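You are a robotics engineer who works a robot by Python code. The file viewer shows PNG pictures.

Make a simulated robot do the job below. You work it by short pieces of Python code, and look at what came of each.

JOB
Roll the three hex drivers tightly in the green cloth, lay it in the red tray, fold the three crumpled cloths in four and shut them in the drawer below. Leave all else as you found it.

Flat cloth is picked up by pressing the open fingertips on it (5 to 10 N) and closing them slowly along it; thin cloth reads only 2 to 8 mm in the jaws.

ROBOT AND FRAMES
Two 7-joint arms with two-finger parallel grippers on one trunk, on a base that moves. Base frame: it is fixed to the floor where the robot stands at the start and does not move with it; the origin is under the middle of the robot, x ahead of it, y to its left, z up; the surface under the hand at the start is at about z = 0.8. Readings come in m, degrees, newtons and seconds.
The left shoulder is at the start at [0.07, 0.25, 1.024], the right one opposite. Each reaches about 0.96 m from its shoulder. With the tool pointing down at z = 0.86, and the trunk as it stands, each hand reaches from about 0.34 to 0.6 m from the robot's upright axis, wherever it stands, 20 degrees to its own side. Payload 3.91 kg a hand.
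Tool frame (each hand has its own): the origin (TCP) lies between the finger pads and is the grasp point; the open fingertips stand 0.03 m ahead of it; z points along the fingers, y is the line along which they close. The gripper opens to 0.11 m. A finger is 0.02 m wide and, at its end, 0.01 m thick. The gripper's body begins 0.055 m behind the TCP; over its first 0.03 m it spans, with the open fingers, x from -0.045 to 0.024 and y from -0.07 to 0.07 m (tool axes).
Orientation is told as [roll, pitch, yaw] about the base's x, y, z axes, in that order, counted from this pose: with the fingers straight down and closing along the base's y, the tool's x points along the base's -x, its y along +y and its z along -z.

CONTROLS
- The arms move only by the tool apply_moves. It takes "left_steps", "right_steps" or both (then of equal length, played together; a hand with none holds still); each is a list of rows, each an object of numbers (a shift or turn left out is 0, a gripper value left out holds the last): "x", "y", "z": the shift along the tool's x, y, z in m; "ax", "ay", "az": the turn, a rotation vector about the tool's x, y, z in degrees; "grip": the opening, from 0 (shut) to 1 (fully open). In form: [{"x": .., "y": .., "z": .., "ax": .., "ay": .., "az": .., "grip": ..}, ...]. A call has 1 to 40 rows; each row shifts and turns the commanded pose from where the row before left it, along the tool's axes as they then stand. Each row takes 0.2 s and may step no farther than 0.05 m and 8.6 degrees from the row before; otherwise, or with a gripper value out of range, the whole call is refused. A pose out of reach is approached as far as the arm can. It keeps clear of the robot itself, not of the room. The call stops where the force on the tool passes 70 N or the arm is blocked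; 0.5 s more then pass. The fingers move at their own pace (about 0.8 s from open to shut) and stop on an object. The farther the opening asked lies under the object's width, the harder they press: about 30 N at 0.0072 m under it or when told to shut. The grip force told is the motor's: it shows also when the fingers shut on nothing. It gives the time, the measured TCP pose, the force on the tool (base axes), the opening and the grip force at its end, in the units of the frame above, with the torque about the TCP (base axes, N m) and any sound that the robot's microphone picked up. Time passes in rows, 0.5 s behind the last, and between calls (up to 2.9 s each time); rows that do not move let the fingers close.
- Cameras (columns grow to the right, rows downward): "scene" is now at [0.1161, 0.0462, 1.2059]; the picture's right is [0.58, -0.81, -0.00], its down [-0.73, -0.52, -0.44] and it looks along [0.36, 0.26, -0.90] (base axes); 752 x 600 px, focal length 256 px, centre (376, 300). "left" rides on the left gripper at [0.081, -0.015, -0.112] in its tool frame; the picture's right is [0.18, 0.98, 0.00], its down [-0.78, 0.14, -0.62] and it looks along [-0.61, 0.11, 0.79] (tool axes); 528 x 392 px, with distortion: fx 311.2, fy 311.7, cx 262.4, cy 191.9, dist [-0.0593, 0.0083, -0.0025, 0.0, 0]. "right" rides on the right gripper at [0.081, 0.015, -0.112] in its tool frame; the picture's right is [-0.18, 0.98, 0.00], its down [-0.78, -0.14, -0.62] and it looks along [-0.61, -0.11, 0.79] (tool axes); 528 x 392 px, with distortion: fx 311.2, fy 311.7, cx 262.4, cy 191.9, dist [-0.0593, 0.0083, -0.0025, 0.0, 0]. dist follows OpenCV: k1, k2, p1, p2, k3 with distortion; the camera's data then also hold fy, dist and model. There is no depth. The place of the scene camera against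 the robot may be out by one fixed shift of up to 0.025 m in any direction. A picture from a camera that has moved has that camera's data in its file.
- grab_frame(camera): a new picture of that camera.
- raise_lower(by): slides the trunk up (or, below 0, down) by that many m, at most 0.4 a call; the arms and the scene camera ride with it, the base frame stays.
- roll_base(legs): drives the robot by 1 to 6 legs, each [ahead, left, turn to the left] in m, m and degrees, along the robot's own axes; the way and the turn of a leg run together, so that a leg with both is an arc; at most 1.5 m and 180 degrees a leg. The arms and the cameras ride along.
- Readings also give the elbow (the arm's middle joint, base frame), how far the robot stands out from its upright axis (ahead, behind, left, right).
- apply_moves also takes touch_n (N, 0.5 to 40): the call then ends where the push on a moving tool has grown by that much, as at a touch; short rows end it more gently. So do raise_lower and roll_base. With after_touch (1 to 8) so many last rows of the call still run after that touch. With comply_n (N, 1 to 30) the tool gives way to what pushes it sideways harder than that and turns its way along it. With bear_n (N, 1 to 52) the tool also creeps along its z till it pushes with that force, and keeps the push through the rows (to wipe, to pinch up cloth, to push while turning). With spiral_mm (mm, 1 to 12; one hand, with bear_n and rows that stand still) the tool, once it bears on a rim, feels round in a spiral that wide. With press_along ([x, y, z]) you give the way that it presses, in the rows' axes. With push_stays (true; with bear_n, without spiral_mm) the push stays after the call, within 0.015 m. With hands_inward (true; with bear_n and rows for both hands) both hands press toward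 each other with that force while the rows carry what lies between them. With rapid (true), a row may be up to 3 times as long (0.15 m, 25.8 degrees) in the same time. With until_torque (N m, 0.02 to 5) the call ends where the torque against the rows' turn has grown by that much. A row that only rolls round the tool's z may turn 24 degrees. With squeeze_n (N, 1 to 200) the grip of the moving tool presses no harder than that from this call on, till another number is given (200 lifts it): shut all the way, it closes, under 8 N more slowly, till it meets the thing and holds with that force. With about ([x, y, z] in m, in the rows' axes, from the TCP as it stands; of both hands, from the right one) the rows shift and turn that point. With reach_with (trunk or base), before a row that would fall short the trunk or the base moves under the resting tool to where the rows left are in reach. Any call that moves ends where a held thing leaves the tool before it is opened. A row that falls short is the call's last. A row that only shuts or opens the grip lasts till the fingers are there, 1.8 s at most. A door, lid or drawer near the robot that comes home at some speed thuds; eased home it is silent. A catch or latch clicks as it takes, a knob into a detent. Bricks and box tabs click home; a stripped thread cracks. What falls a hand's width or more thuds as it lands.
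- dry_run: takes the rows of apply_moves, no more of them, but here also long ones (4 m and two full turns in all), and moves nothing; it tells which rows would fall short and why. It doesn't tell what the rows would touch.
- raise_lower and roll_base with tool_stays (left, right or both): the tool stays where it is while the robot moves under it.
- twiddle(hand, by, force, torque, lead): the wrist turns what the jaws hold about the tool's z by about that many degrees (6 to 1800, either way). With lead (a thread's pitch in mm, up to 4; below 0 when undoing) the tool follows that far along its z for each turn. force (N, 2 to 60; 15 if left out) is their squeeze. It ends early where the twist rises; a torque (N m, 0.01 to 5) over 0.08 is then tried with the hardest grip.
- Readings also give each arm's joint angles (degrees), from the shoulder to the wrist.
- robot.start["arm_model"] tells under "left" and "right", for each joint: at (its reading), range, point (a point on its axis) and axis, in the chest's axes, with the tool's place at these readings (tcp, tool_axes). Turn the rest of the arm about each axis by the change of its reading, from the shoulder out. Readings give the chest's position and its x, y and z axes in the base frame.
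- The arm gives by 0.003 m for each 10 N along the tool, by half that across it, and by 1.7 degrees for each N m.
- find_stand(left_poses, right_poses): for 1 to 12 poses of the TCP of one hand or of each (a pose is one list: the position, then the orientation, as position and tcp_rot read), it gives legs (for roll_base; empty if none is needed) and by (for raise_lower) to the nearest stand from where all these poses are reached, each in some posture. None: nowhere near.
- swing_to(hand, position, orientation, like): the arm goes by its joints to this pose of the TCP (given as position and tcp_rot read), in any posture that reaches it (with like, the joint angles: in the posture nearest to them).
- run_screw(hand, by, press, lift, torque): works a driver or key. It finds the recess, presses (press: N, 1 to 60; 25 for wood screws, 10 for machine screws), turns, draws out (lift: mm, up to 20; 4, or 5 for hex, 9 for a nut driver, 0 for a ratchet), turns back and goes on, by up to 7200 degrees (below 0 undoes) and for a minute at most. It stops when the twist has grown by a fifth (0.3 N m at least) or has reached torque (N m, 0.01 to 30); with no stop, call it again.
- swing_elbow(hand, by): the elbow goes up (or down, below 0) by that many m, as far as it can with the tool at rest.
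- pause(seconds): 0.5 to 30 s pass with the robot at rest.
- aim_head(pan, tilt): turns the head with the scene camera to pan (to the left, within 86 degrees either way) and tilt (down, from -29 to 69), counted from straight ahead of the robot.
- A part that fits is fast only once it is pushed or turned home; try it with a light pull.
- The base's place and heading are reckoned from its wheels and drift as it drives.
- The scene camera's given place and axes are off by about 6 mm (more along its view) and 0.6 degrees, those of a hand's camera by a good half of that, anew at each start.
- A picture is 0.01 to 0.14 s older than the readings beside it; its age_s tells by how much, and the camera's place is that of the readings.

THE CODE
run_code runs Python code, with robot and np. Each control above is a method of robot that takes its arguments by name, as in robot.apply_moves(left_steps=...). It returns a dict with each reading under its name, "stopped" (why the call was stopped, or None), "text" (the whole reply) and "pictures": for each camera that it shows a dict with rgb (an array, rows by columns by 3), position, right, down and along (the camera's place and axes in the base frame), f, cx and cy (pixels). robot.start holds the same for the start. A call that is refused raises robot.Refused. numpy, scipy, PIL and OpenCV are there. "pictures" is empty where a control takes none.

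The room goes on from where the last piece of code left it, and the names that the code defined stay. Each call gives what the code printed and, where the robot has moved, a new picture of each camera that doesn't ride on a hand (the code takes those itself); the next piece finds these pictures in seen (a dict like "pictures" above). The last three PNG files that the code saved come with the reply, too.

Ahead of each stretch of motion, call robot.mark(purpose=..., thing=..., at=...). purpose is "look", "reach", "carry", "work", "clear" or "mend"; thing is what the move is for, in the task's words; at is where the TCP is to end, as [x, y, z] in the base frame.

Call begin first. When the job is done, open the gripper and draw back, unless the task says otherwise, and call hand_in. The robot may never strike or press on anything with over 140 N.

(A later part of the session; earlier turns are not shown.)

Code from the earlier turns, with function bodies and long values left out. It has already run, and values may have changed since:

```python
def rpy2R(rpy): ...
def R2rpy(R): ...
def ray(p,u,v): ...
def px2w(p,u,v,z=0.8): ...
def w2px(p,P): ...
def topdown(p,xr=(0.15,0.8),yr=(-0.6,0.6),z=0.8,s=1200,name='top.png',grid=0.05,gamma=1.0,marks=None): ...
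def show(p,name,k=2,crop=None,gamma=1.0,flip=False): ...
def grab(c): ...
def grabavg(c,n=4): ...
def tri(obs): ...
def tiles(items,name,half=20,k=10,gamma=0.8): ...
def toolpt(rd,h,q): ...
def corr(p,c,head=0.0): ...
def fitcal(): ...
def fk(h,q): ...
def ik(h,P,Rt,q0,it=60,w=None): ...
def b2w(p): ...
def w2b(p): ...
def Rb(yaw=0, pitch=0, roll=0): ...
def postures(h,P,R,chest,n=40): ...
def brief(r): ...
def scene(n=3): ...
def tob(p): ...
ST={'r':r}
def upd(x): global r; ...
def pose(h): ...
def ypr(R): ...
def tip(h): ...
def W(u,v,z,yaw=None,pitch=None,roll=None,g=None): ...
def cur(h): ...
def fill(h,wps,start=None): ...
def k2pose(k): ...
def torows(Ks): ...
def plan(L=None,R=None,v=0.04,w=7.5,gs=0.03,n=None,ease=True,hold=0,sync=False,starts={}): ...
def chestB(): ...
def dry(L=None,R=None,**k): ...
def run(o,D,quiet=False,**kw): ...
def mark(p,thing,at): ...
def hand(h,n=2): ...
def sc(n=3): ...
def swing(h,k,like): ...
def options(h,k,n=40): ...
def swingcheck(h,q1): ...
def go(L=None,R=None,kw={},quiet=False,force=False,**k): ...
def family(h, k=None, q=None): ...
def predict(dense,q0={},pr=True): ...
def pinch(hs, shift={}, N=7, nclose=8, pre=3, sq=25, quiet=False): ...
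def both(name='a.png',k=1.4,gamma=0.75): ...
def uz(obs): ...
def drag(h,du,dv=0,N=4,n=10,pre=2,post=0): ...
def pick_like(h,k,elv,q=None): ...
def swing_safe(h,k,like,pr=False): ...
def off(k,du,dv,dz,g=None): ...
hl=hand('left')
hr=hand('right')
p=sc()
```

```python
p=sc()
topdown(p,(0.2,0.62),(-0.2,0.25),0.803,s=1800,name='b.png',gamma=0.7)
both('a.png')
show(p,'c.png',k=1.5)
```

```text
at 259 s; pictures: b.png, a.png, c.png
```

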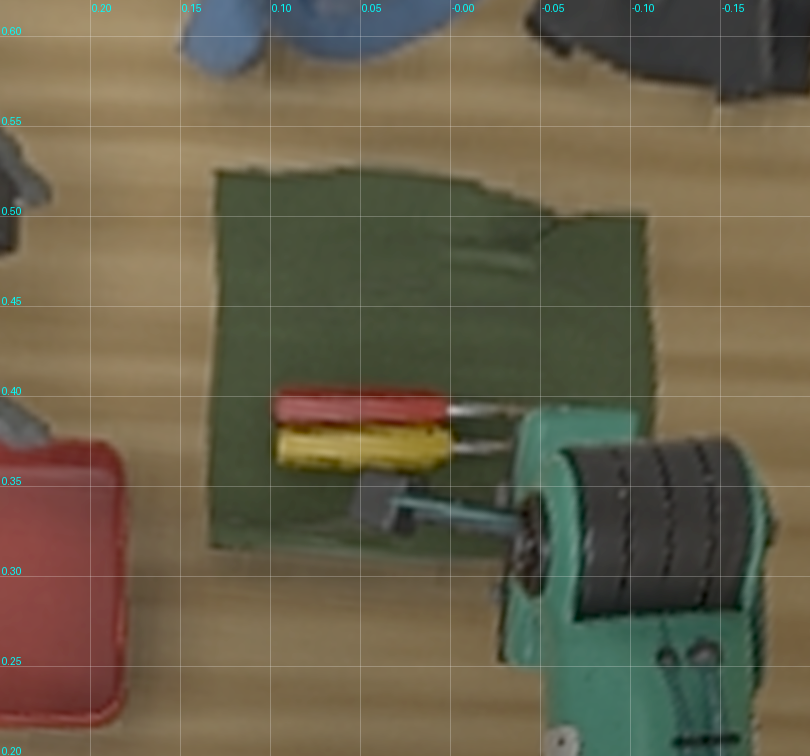

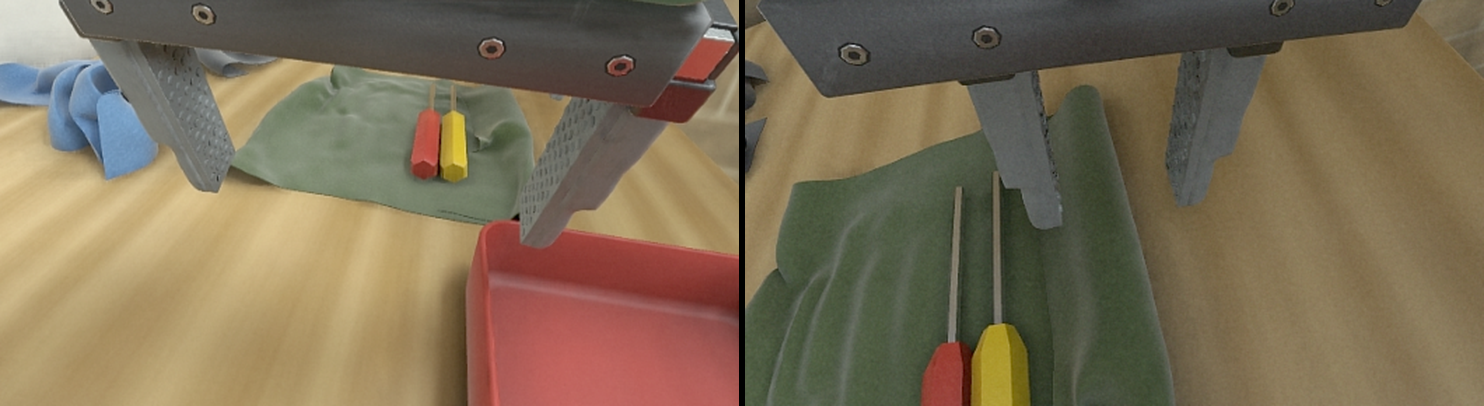

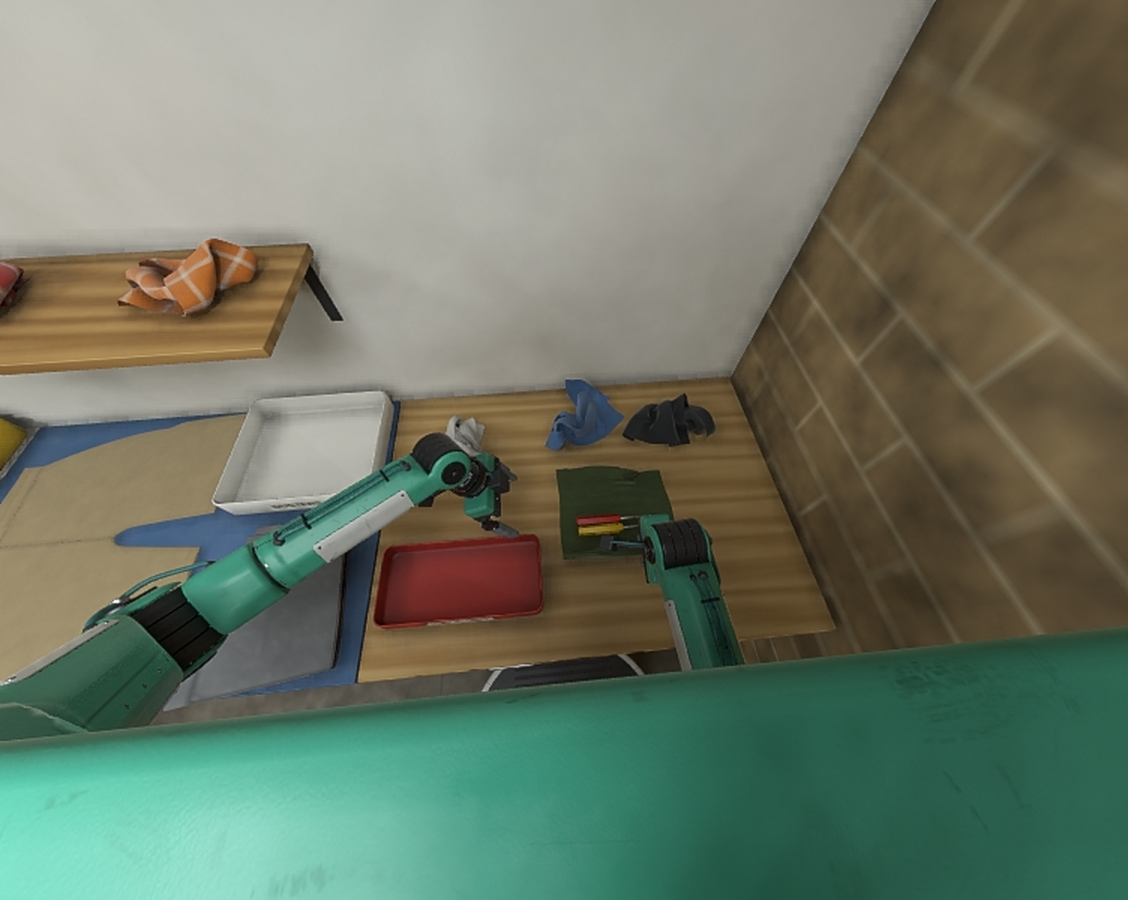

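```python
mark('reach','green cloth edge with the blue hex driver',[0.317,-0.025,0.836])
go(R=[W(0.317,-0.025,0.807,-90,-15,0,0.04)],kw=dict(touch_n=3),v=0.02)
both('a.png')
```

```text
t=260.9 stop=stopped in row 4 (right hand): the force on the tool changed by as much as was asked; the commanded pose now lies on the row's line, as far along as the tool got base=[-0.0267, 0.1545, -8.6] chest z=1.4233
 left: P[0.4102 0.233  0.9011] tip[0.4103 0.2203 0.8739] rpy[  0.3 -25.  -90.2] F[-0.4 -0.3  0. ] op=0.1101 gf=0.2 el[0.18 0.6  1.12] q[ 26  33 -59  99  54 -66 -41]
 right: P[ 0.3085 -0.0251  0.8381] tip[ 0.3162 -0.0251  0.8091] rpy[ 14.8   0.  -90.2] F[0.1 0.  0.1] op=0.0402 gf=0.0 el[-0.11 -0.05  1.05] q[-22  -6  -7 110  -9 -74  94]
  | right joints allow a turn about the tool's z of: [0.0, -360.0]
  | stops so far: 1
  | stopped in row 4 (right hand): the force on the tool changed by as much as was asked; the commanded pose now lies on the row's line, as far along as the tool got
at 261 s; pictures: scene, a.png
```

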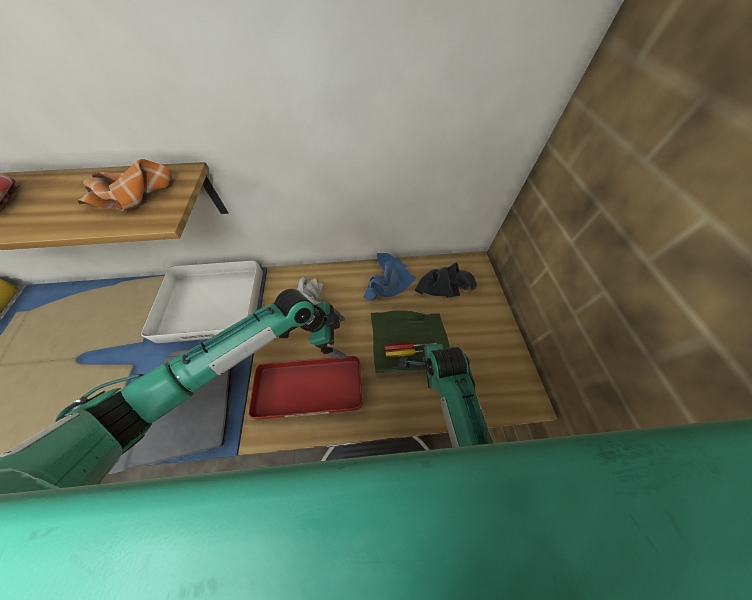

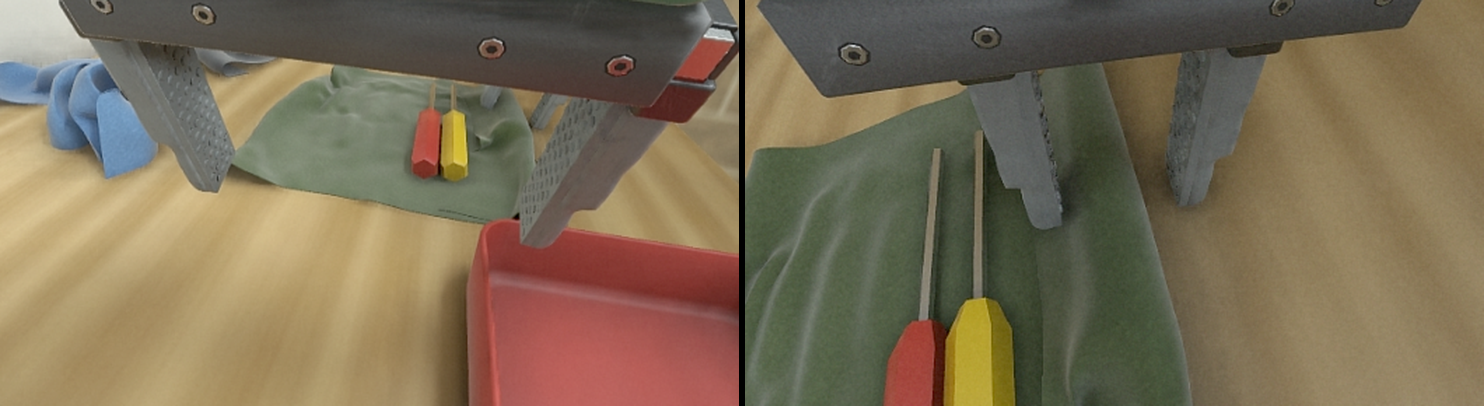

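```python
mark('work','grip the wrapped blue hex driver to roll',[0.309,-0.025,0.835])
go(R=[W(0.3165,-0.025,0.8078,g=0.030),W(0.3168,-0.025,0.8063,g=0.02),W(0.3168,-0.025,0.8063,g=0.0)],kw=dict(squeeze_n=20),n=5,ease=False,hold=3)
both('a.png')
```

```text
t=262.9 stop=None base=[-0.0267, 0.1545, -8.6] chest z=1.4233
 left: P[0.4099 0.2332 0.9011] tip[0.41   0.2205 0.8739] rpy[  0.3 -25.  -90.2] F[-0.4 -0.2 -0.4] op=0.1101 gf=0.0 el[0.18 0.6  1.12] q[ 26  33 -59  99  54 -66 -41]
 right: P[ 0.3092 -0.0255  0.8363] tip[ 0.317  -0.0254  0.8073] rpy[ 15.    0.1 -90.2] F[1.  0.1 1.8] op=0.0222 gf=17.6 el[-0.11 -0.05  1.05] q[-22  -6  -6 110  -9 -74  94]
  | right joints allow a turn about the tool's z of: [0.0, -360.0]
  | stops so far: 1
at 263 s; pictures: scene, a.png
```

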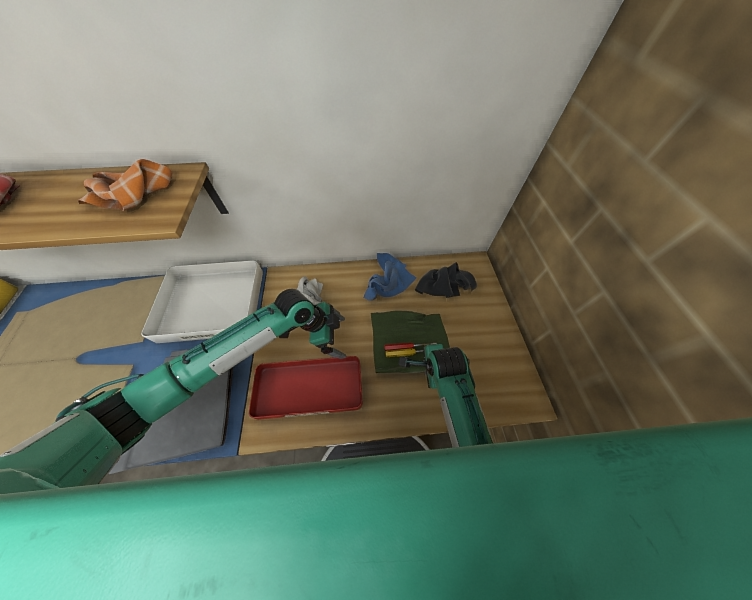

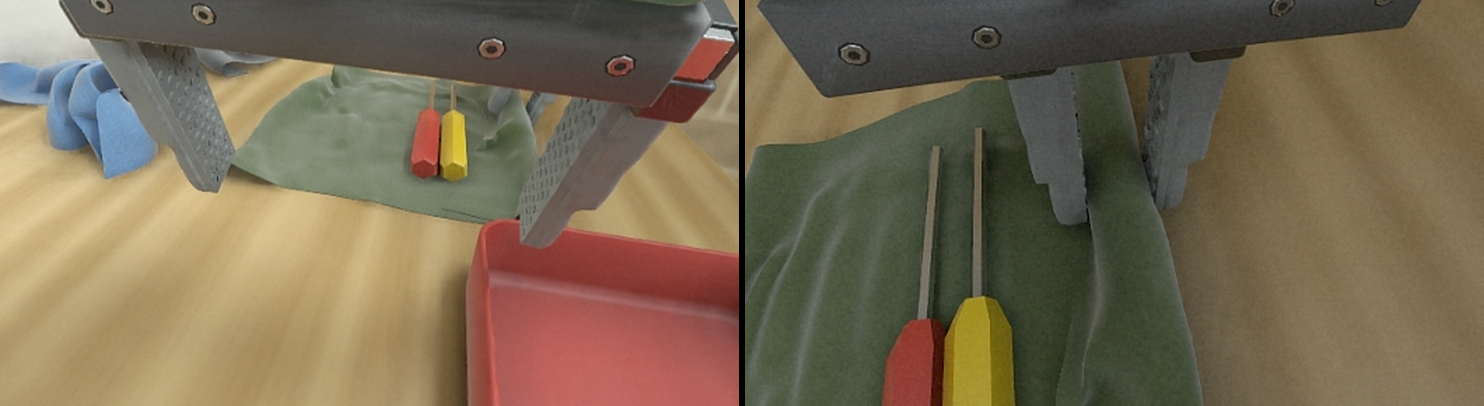

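```python
mark('work','roll the green cloth over the hex drivers',[0.415,-0.025,0.867])
go(R=[W(0.322,-0.025,0.83,-90,-9,0),W(0.347,-0.025,0.847,-90,0,0),W(0.38,-0.025,0.848,-90,10,0),W(0.405,-0.025,0.839,-90,19,0)],v=0.015)
both('a.png')
p=sc(); topdown(p,(0.2,0.62),(-0.2,0.25),0.803,s=1500,name='b.png',gamma=0.7);
```

```text
t=265.4 stop=None base=[-0.0267, 0.1545, -8.6] chest z=1.4233
 left: P[0.4099 0.2332 0.9011] tip[0.41   0.2205 0.8739] rpy[  0.3 -25.  -90.2] F[-0.2 -0.4 -0.3] op=0.1101 gf=0.0 el[0.18 0.6  1.12] q[ 26  33 -59 100  54 -66 -40]
 right: P[ 0.415  -0.0246  0.8662] tip[ 0.4052 -0.0245  0.8379] rpy[-19.2   0.1 -89.8] F[-0.4  0.2 -0.8] op=0.0222 gf=17.6 el[ 0.1  -0.04  1.04] q[  10   -9   -1   85   -8 -114   92]
  | right joints allow a turn about the tool's z of: [0.0, -310.0]
  | stops so far: 1
at 266 s; pictures: scene, a.png, b.png
```

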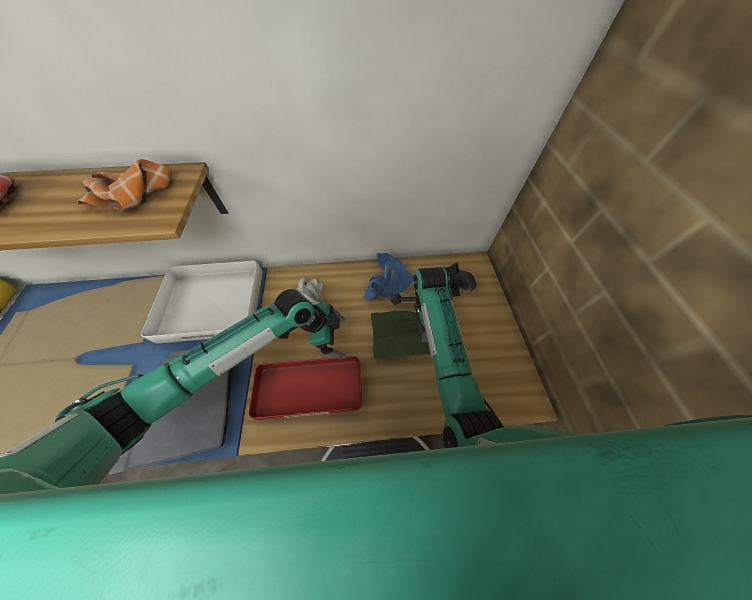

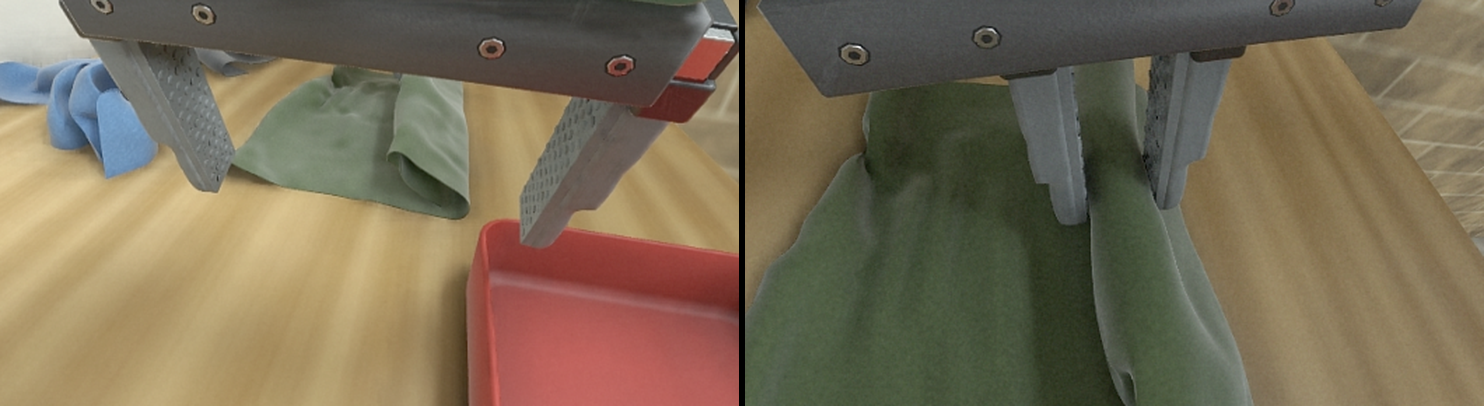

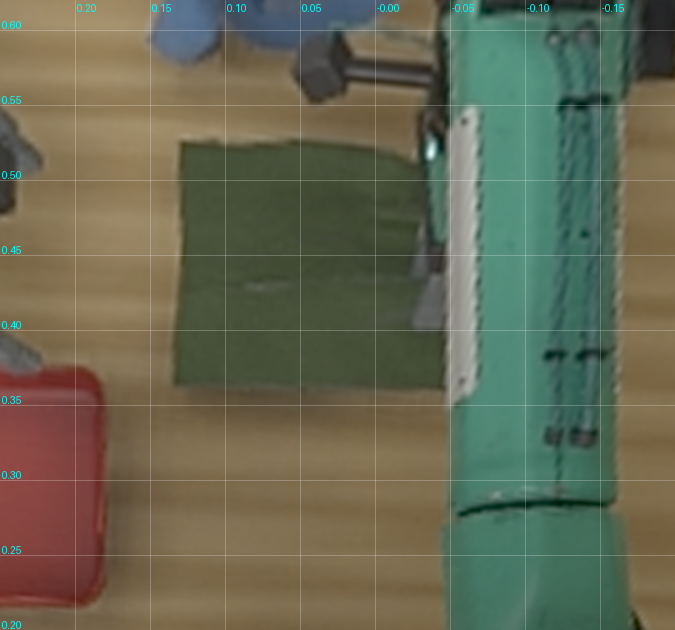

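```python
go(R=[W(0.416,-0.025,0.827,-90,20,0),W(0.4185,-0.025,0.808,-90,21,0)],v=0.012,kw=dict(touch_n=3))
both('a.png')
show(ST['hleft'],'b.png',k=4,crop=(150,110,350,260),gamma=0.75,flip=True)
```

```text
t=267.9 stop=stopped in row 5 (right hand): the force on the tool changed by as much as was asked; the commanded pose now lies on the row's line, as far along as the tool got base=[-0.0267, 0.1545, -8.6] chest z=1.4233
 left: P[0.4097 0.2331 0.9012] tip[0.4099 0.2204 0.874 ] rpy[  0.3 -25.  -90.2] F[-0.1 -0.3 -0.4] op=0.1101 gf=0.0 el[0.18 0.6  1.12] q[ 26  33 -59 100  54 -66 -41]
 right: P[ 0.4297 -0.0253  0.8375] tip[ 0.419  -0.0252  0.8095] rpy[-20.8   0.1 -90.3] F[-0.6  0.2 -0.1] op=0.0222 gf=17.0 el[ 0.12 -0.04  1.04] q[  13   -9    0   76   -8 -110   92]
  | right joints allow a turn about the tool's z of: [0.0, -300.0]
  | stops so far: 1
  | stopped in row 5 (right hand): the force on the tool changed by as much as was asked; the commanded pose now lies on the row's line, as far along as the tool got
at 268 s; pictures: scene, a.png, b.png
```

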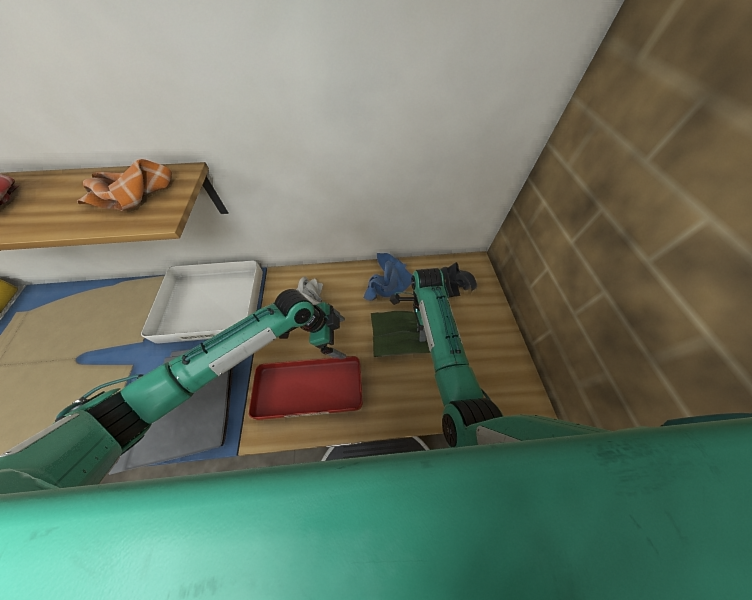

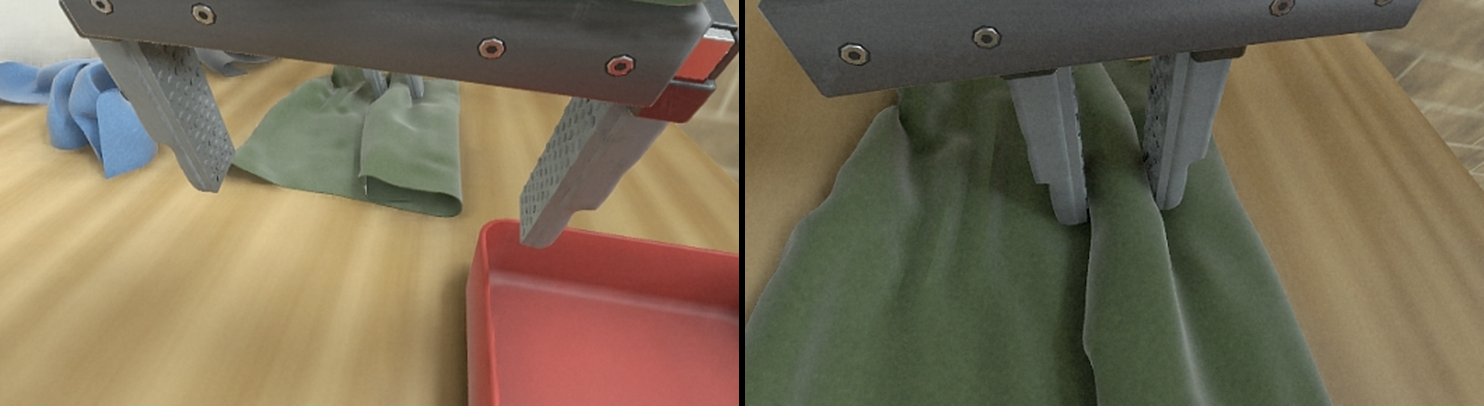

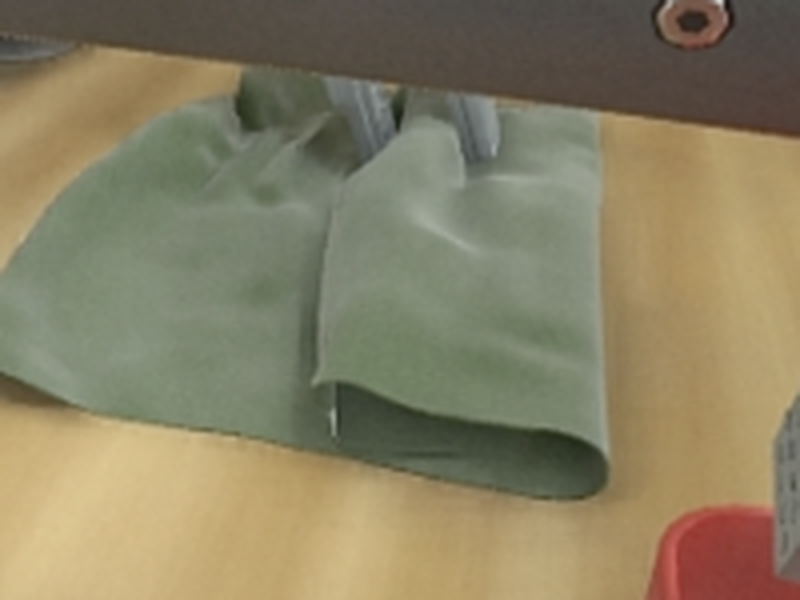

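```python
go(R=[W(0.415,-0.025,0.8108,-90,21,0),W(0.402,-0.025,0.8108,-90,21,0),W(0.398,-0.025,0.8103,-90,21,0)],v=0.005,kw=dict(touch_n=4))
both('a.png')
show(ST['hleft'],'b.png',k=4,crop=(150,110,350,260),gamma=0.75,flip=True)
p=sc(); topdown(p,(0.3,0.62),(-0.2,0.25),0.812,s=1500,name='c.png',gamma=0.7);
```

```text
t=269.6 stop=None base=[-0.0267, 0.1545, -8.6] chest z=1.4233
 left: P[0.4097 0.2331 0.9012] tip[0.4099 0.2204 0.874 ] rpy[  0.3 -25.  -90.2] F[-0.2 -0.3 -0.4] op=0.1101 gf=0.0 el[0.18 0.6  1.12] q[ 26  33 -59 100  54 -66 -41]
 right: P[ 0.4079 -0.0247  0.838 ] tip[ 0.3972 -0.0246  0.81  ] rpy[-20.8   0.1 -89.9] F[-0.   0.1 -0.4] op=0.0222 gf=18.0 el[ 0.1  -0.04  1.04] q[  10   -9    0   80   -8 -111   92]
  | right joints allow a turn about the tool's z of: [0.0, -310.0]
  | stops so far: 1
at 270 s; pictures: scene, a.png, b.png, c.png
```

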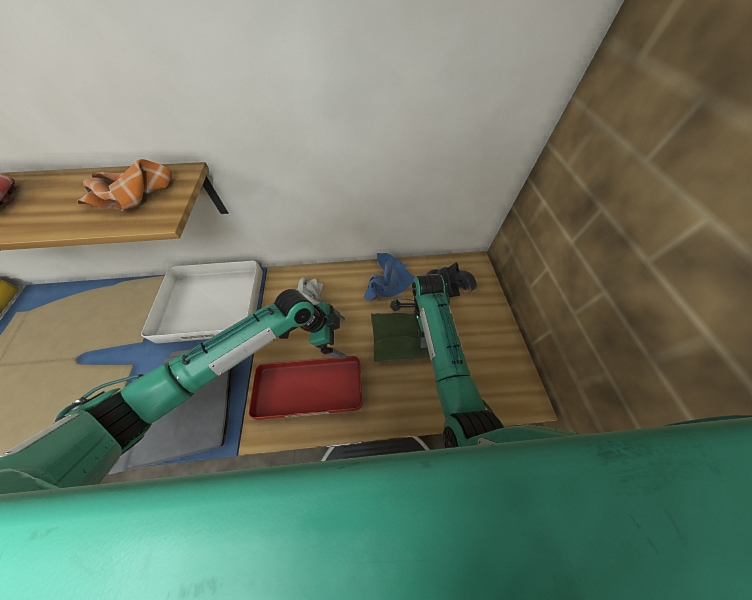

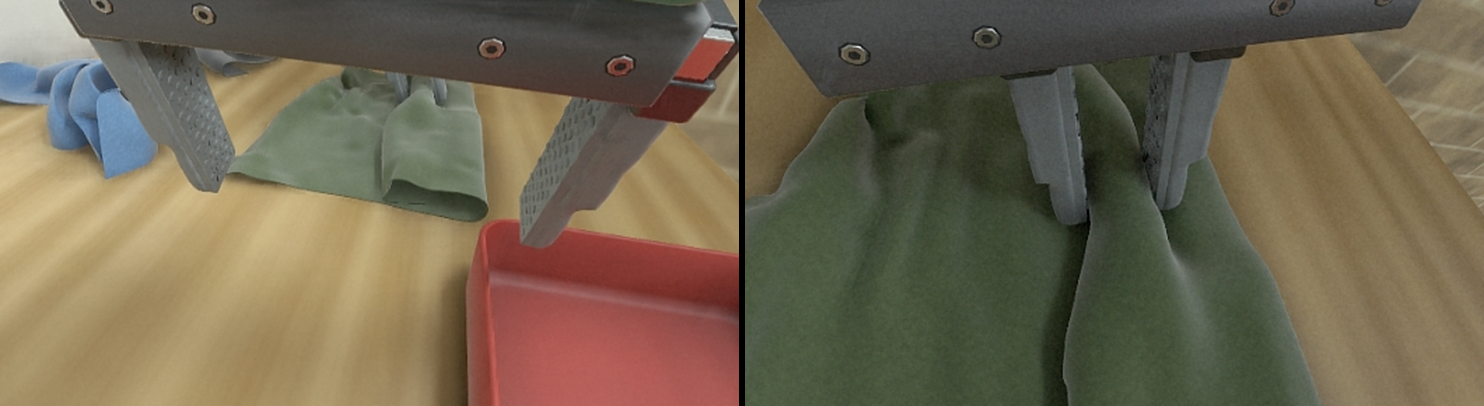

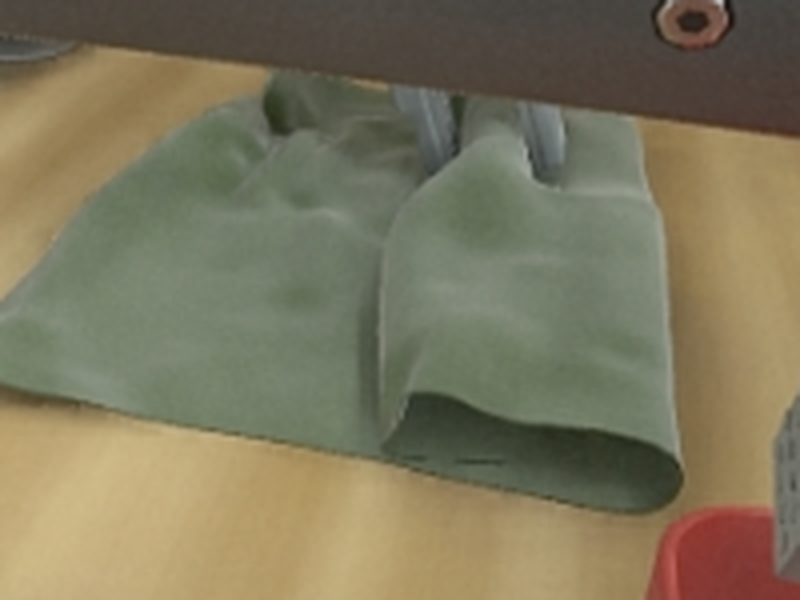

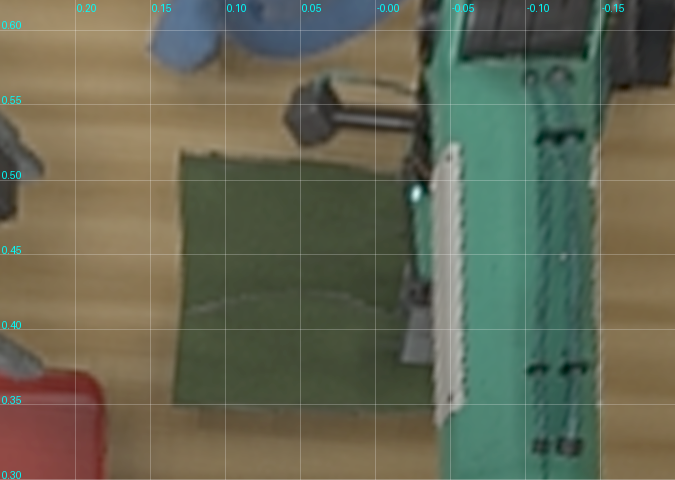

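```python
mark('reach','back of the roll',[0.357,0.016,0.853])
go(R=[W(0.3955,-0.025,0.8108,-90,21,0,0.029)],n=2,ease=False,hold=1,kw=dict(squeeze_n=200),quiet=True)
go(R=[W(0.402,-0.025,0.832,-90,19,0,0.029),W(0.385,-0.005,0.845,-90,9,0,0.02),W(0.358,0.016,0.836,-90,0,0,0.008)],v=0.02)
both('a.png')
show(ST['hleft'],'b.png',k=4,crop=(150,110,350,260),gamma=0.75,flip=True)
p=sc(); topdown(p,(0.3,0.62),(-0.2,0.25),0.812,s=1500,name='c.png',gamma=0.7);
```

```text
t=272.6 stop=None base=[-0.0267, 0.1545, -8.6] chest z=1.4228
 left: P[0.4098 0.2331 0.9013] tip[0.41   0.2205 0.8741] rpy[  0.3 -25.  -90.2] F[-0.2 -0.2  0. ] op=0.1101 gf=0.0 el[0.18 0.6  1.12] q[ 26  33 -59 100  54 -66 -41]
 right: P[0.3581 0.0163 0.8675] tip[0.3579 0.0164 0.8375] rpy[ -0.4   0.1 -89.9] F[ 0.3  0.2 -0.1] op=0.009 gf=0.0 el[-0.01 -0.03  1.03] q[ -7 -10  -9 103 -11 -98  96]
  | right joints allow a turn about the tool's z of: [0.0, -360.0]
  | stops so far: 1
at 273 s; pictures: scene, a.png, b.png, c.png
```

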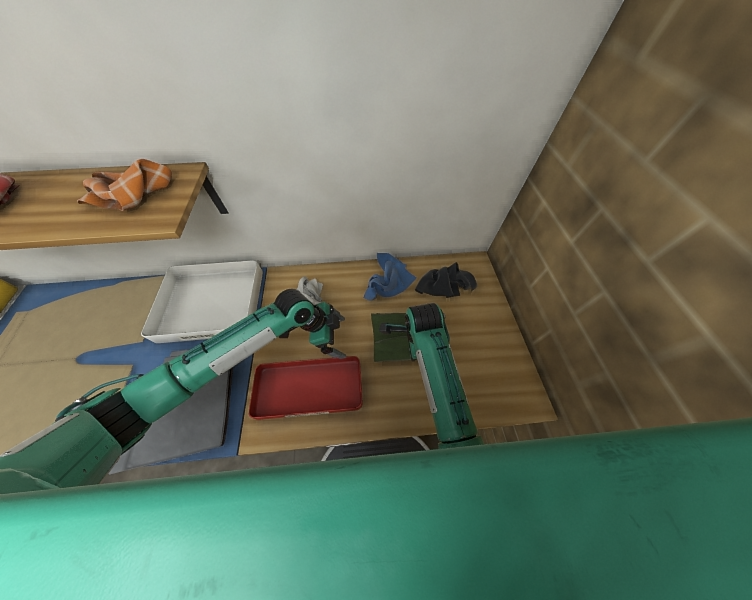

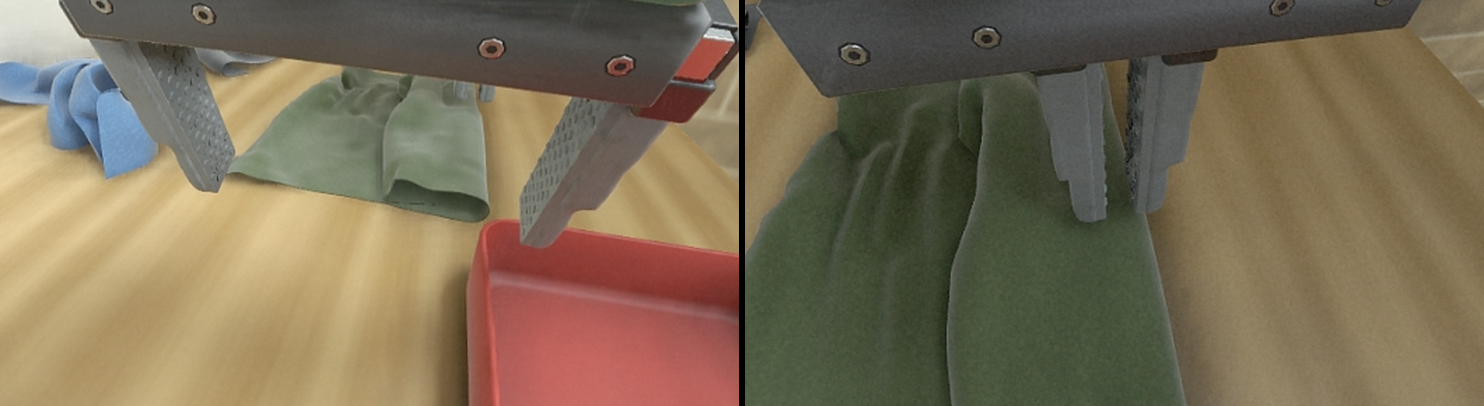

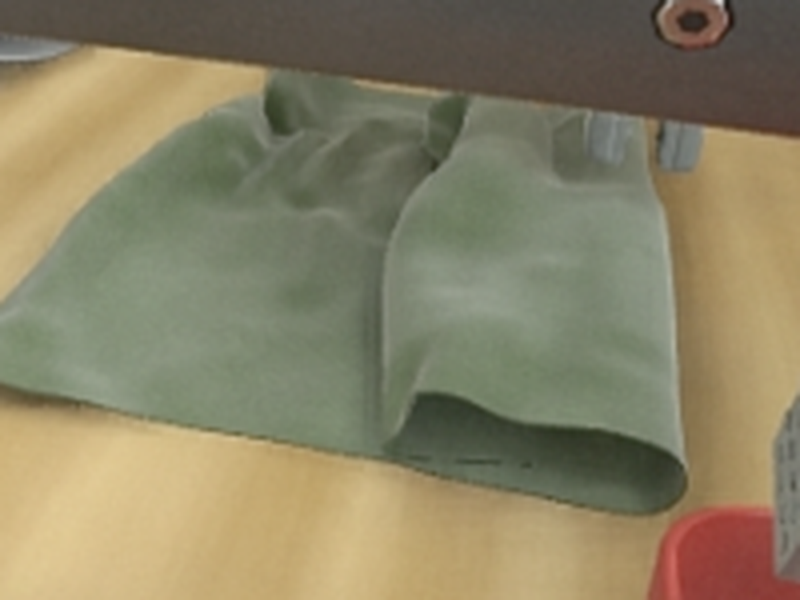

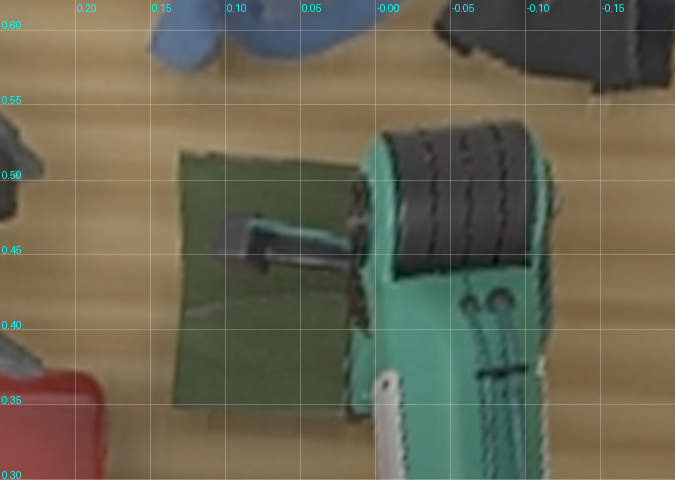

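```python
p=hand('right',3)
show(p,'a.png',k=3.5,crop=(200,0,528,260),gamma=0.55,flip=True)
topdown(p,(0.32,0.56),(-0.14,0.12),0.812,s=3000,name='b.png',gamma=0.55,grid=0.02);
```

```text
at 273 s; pictures: a.png, b.png
```

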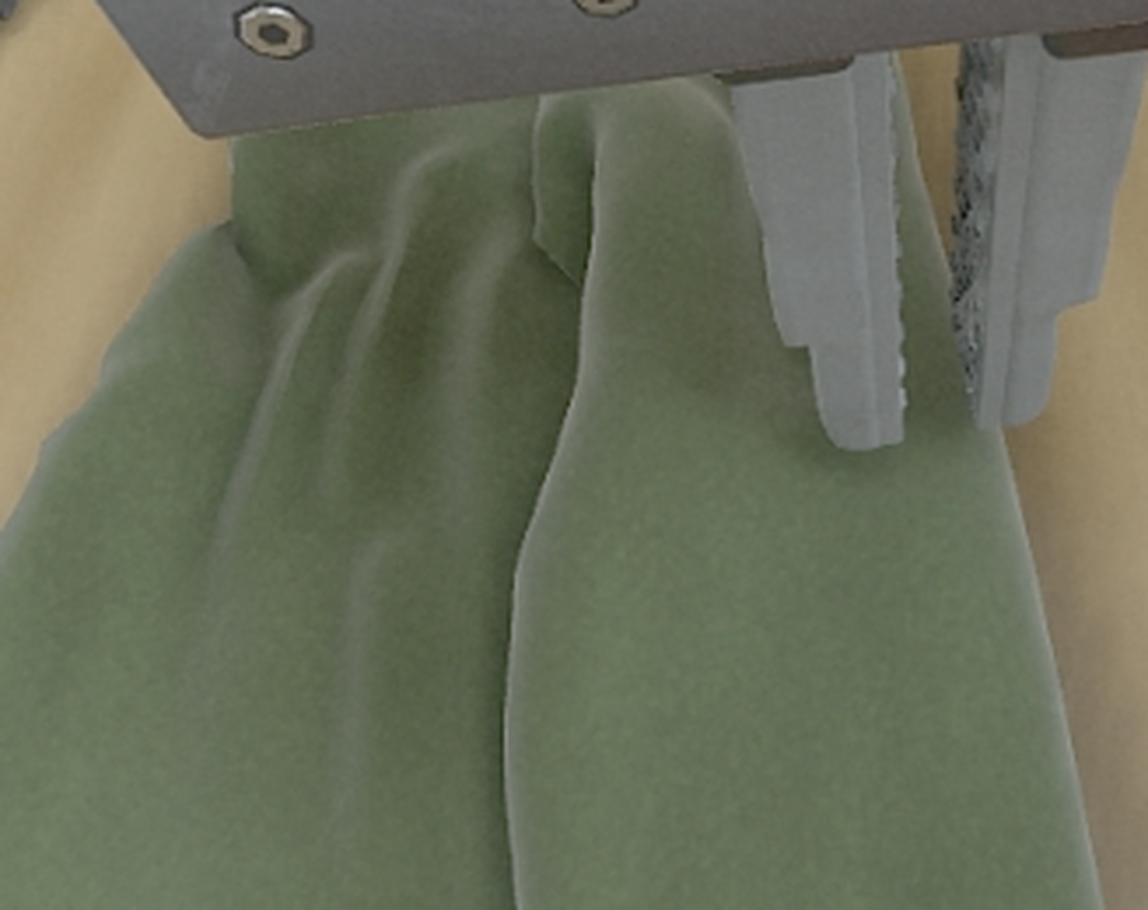

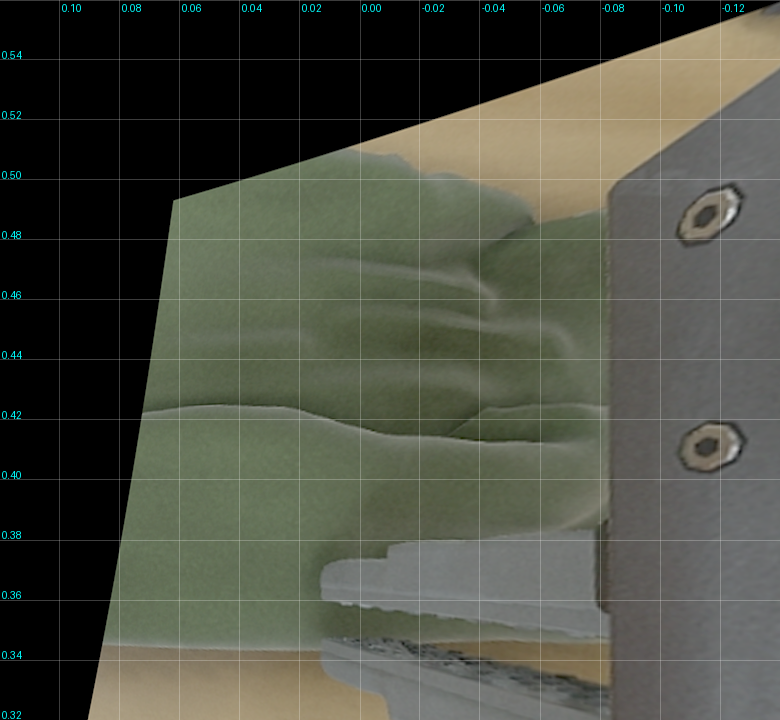

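```python
mark('work','roll the hex drivers in the green cloth',[0.45,0.016,0.853])
go(R=[W(0.359,0.016,0.818)],v=0.01,kw=dict(touch_n=2.5),ease=False)
drag('right',0.09,N=4,n=10,pre=1)
both('a.png')
show(ST['hleft'],'b.png',k=4,crop=(150,110,400,260),gamma=0.75,flip=True)
topdown(ST['hright'],(0.36,0.6),(-0.14,0.12),0.812,s=3000,name='c.png',gamma=0.55,grid=0.02);
```

```text
t=274.0 stop=stopped in row 2 (right hand): the force on the tool changed by as much as was asked; the commanded pose now lies on the row's line, as far along as the tool got base=[-0.0267, 0.1545, -8.6] chest z=1.4227
 left: P[0.4097 0.2331 0.9013] tip[0.4099 0.2204 0.8741] rpy[  0.3 -25.  -90.2] F[-0.4 -0.2 -0.1] op=0.1101 gf=0.1 el[0.18 0.6  1.12] q[ 26  33 -59 100  54 -66 -41]
 right: P[0.359  0.0161 0.8532] tip[0.3587 0.0161 0.8232] rpy[ -0.5   0.  -89.9] F[0.  0.  0.6] op=0.0087 gf=0.1 el[-0.01 -0.03  1.03] q[ -7 -10  -8 101 -11 -96  96]
  | right joints allow a turn about the tool's z of: [0.0, -360.0]
  | stops so far: 1
  | stopped in row 2 (right hand): the force on the tool changed by as much as was asked; the commanded pose now lies on the row's line, as far along as the tool got
t=276.7 stop=None base=[-0.0267, 0.1545, -8.6] chest z=1.4232
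 left: P[0.4098 0.2332 0.9013] tip[0.4099 0.2206 0.8741] rpy[  0.3 -25.  -90.2] F[-0.4 -0.4 -0.2] op=0.1101 gf=0.0 el[0.18 0.6  1.12] q[ 26  33 -59 100  54 -66 -41]
 right: P[0.4492 0.0153 0.8533] tip[0.449  0.0154 0.8233] rpy[ -0.3   0.2 -89.9] F[-0.  -0.5  3.1] op=0.0072 gf=0.2 el[ 0.08 -0.03  1.03] q[  6 -10  -6  88  -9 -95  96]
  | right joints allow a turn about the tool's z of: [0.0, -330.0]
  | stops so far: 1
at 277 s; pictures: scene, a.png, b.png, c.png
```

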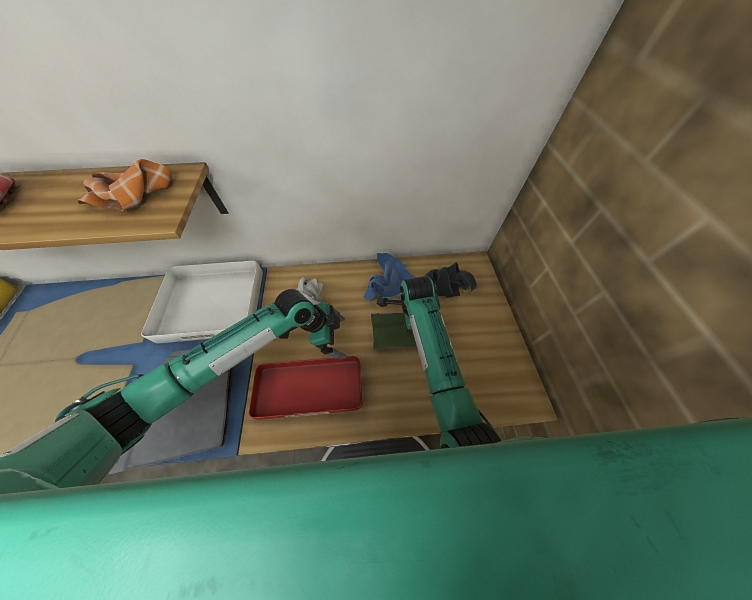

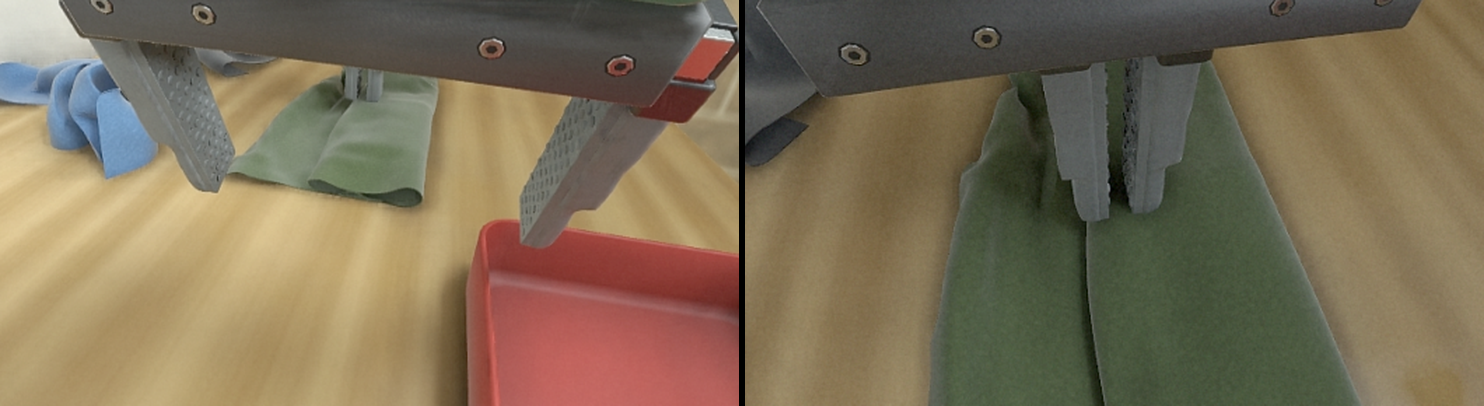

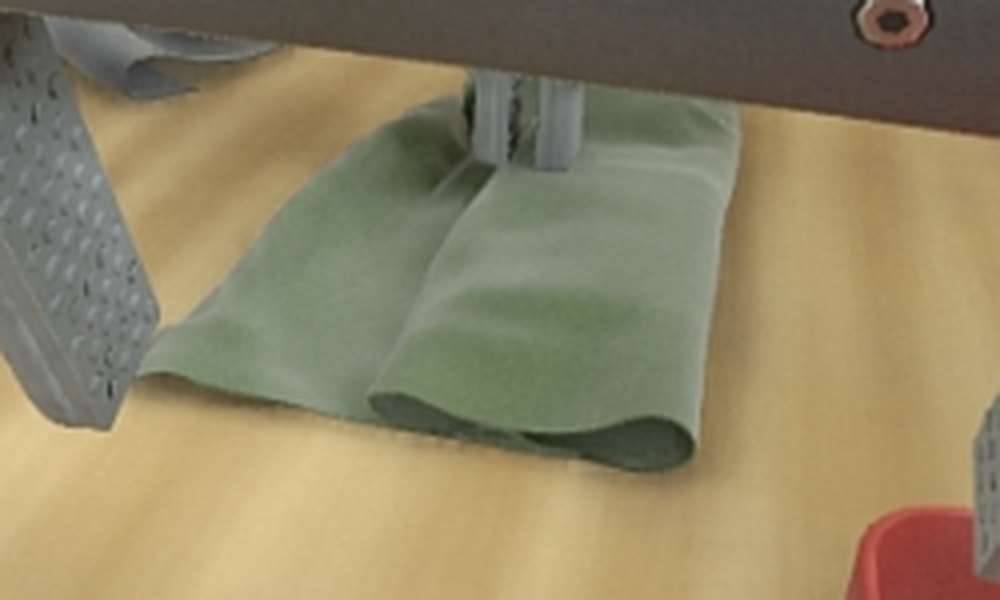

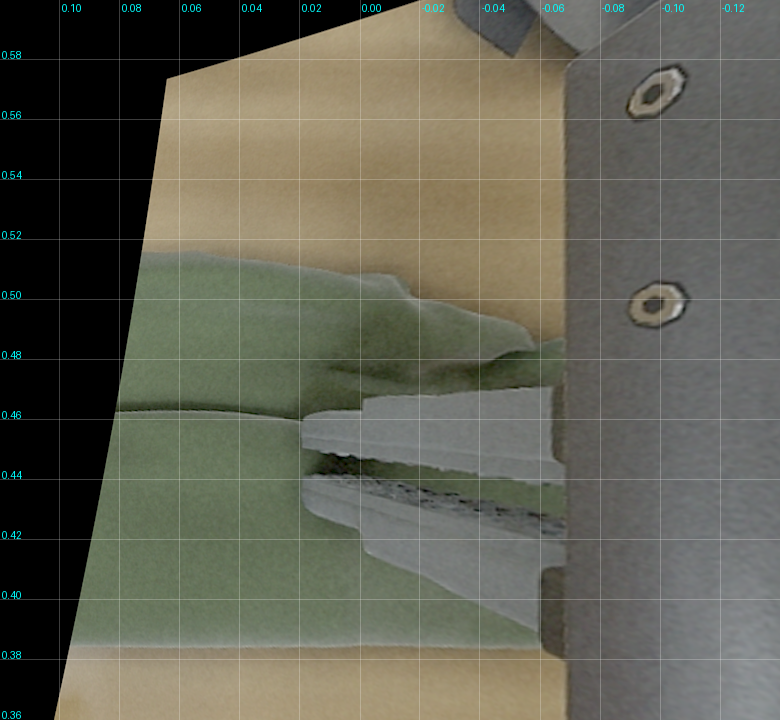

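```python
mark('mend','roll back the slack wrap',[0.349,0.016,0.853])
drag('right',-0.102,N=4,n=10,pre=1)
both('a.png')
show(ST['hleft'],'b.png',k=4,crop=(120,110,370,260),gamma=0.75,flip=True)
topdown(ST['hright'],(0.28,0.54),(-0.14,0.12),0.812,s=3000,name='c.png',gamma=0.55,grid=0.02);
```

```text
t=279.6 stop=None base=[-0.0267, 0.1545, -8.6] chest z=1.4235
 left: P[0.4095 0.2333 0.9014] tip[0.4096 0.2206 0.8742] rpy[  0.3 -25.  -90.2] F[-0.4 -0.2 -0.2] op=0.1101 gf=0.1 el[0.18 0.6  1.12] q[ 26  33 -59  99  54 -66 -41]
 right: P[0.3472 0.0162 0.8532] tip[0.3472 0.0163 0.8232] rpy[ -0.1   0.3 -89.9] F[ 0.4 -0.   4.4] op=0.0072 gf=0.1 el[-0.02 -0.03  1.03] q[ -9 -10  -9 102 -11 -95  96]
  | right joints allow a turn about the tool's z of: [0.0, -360.0]
  | stops so far: 1
at 280 s; pictures: scene, a.png, b.png, c.png
```

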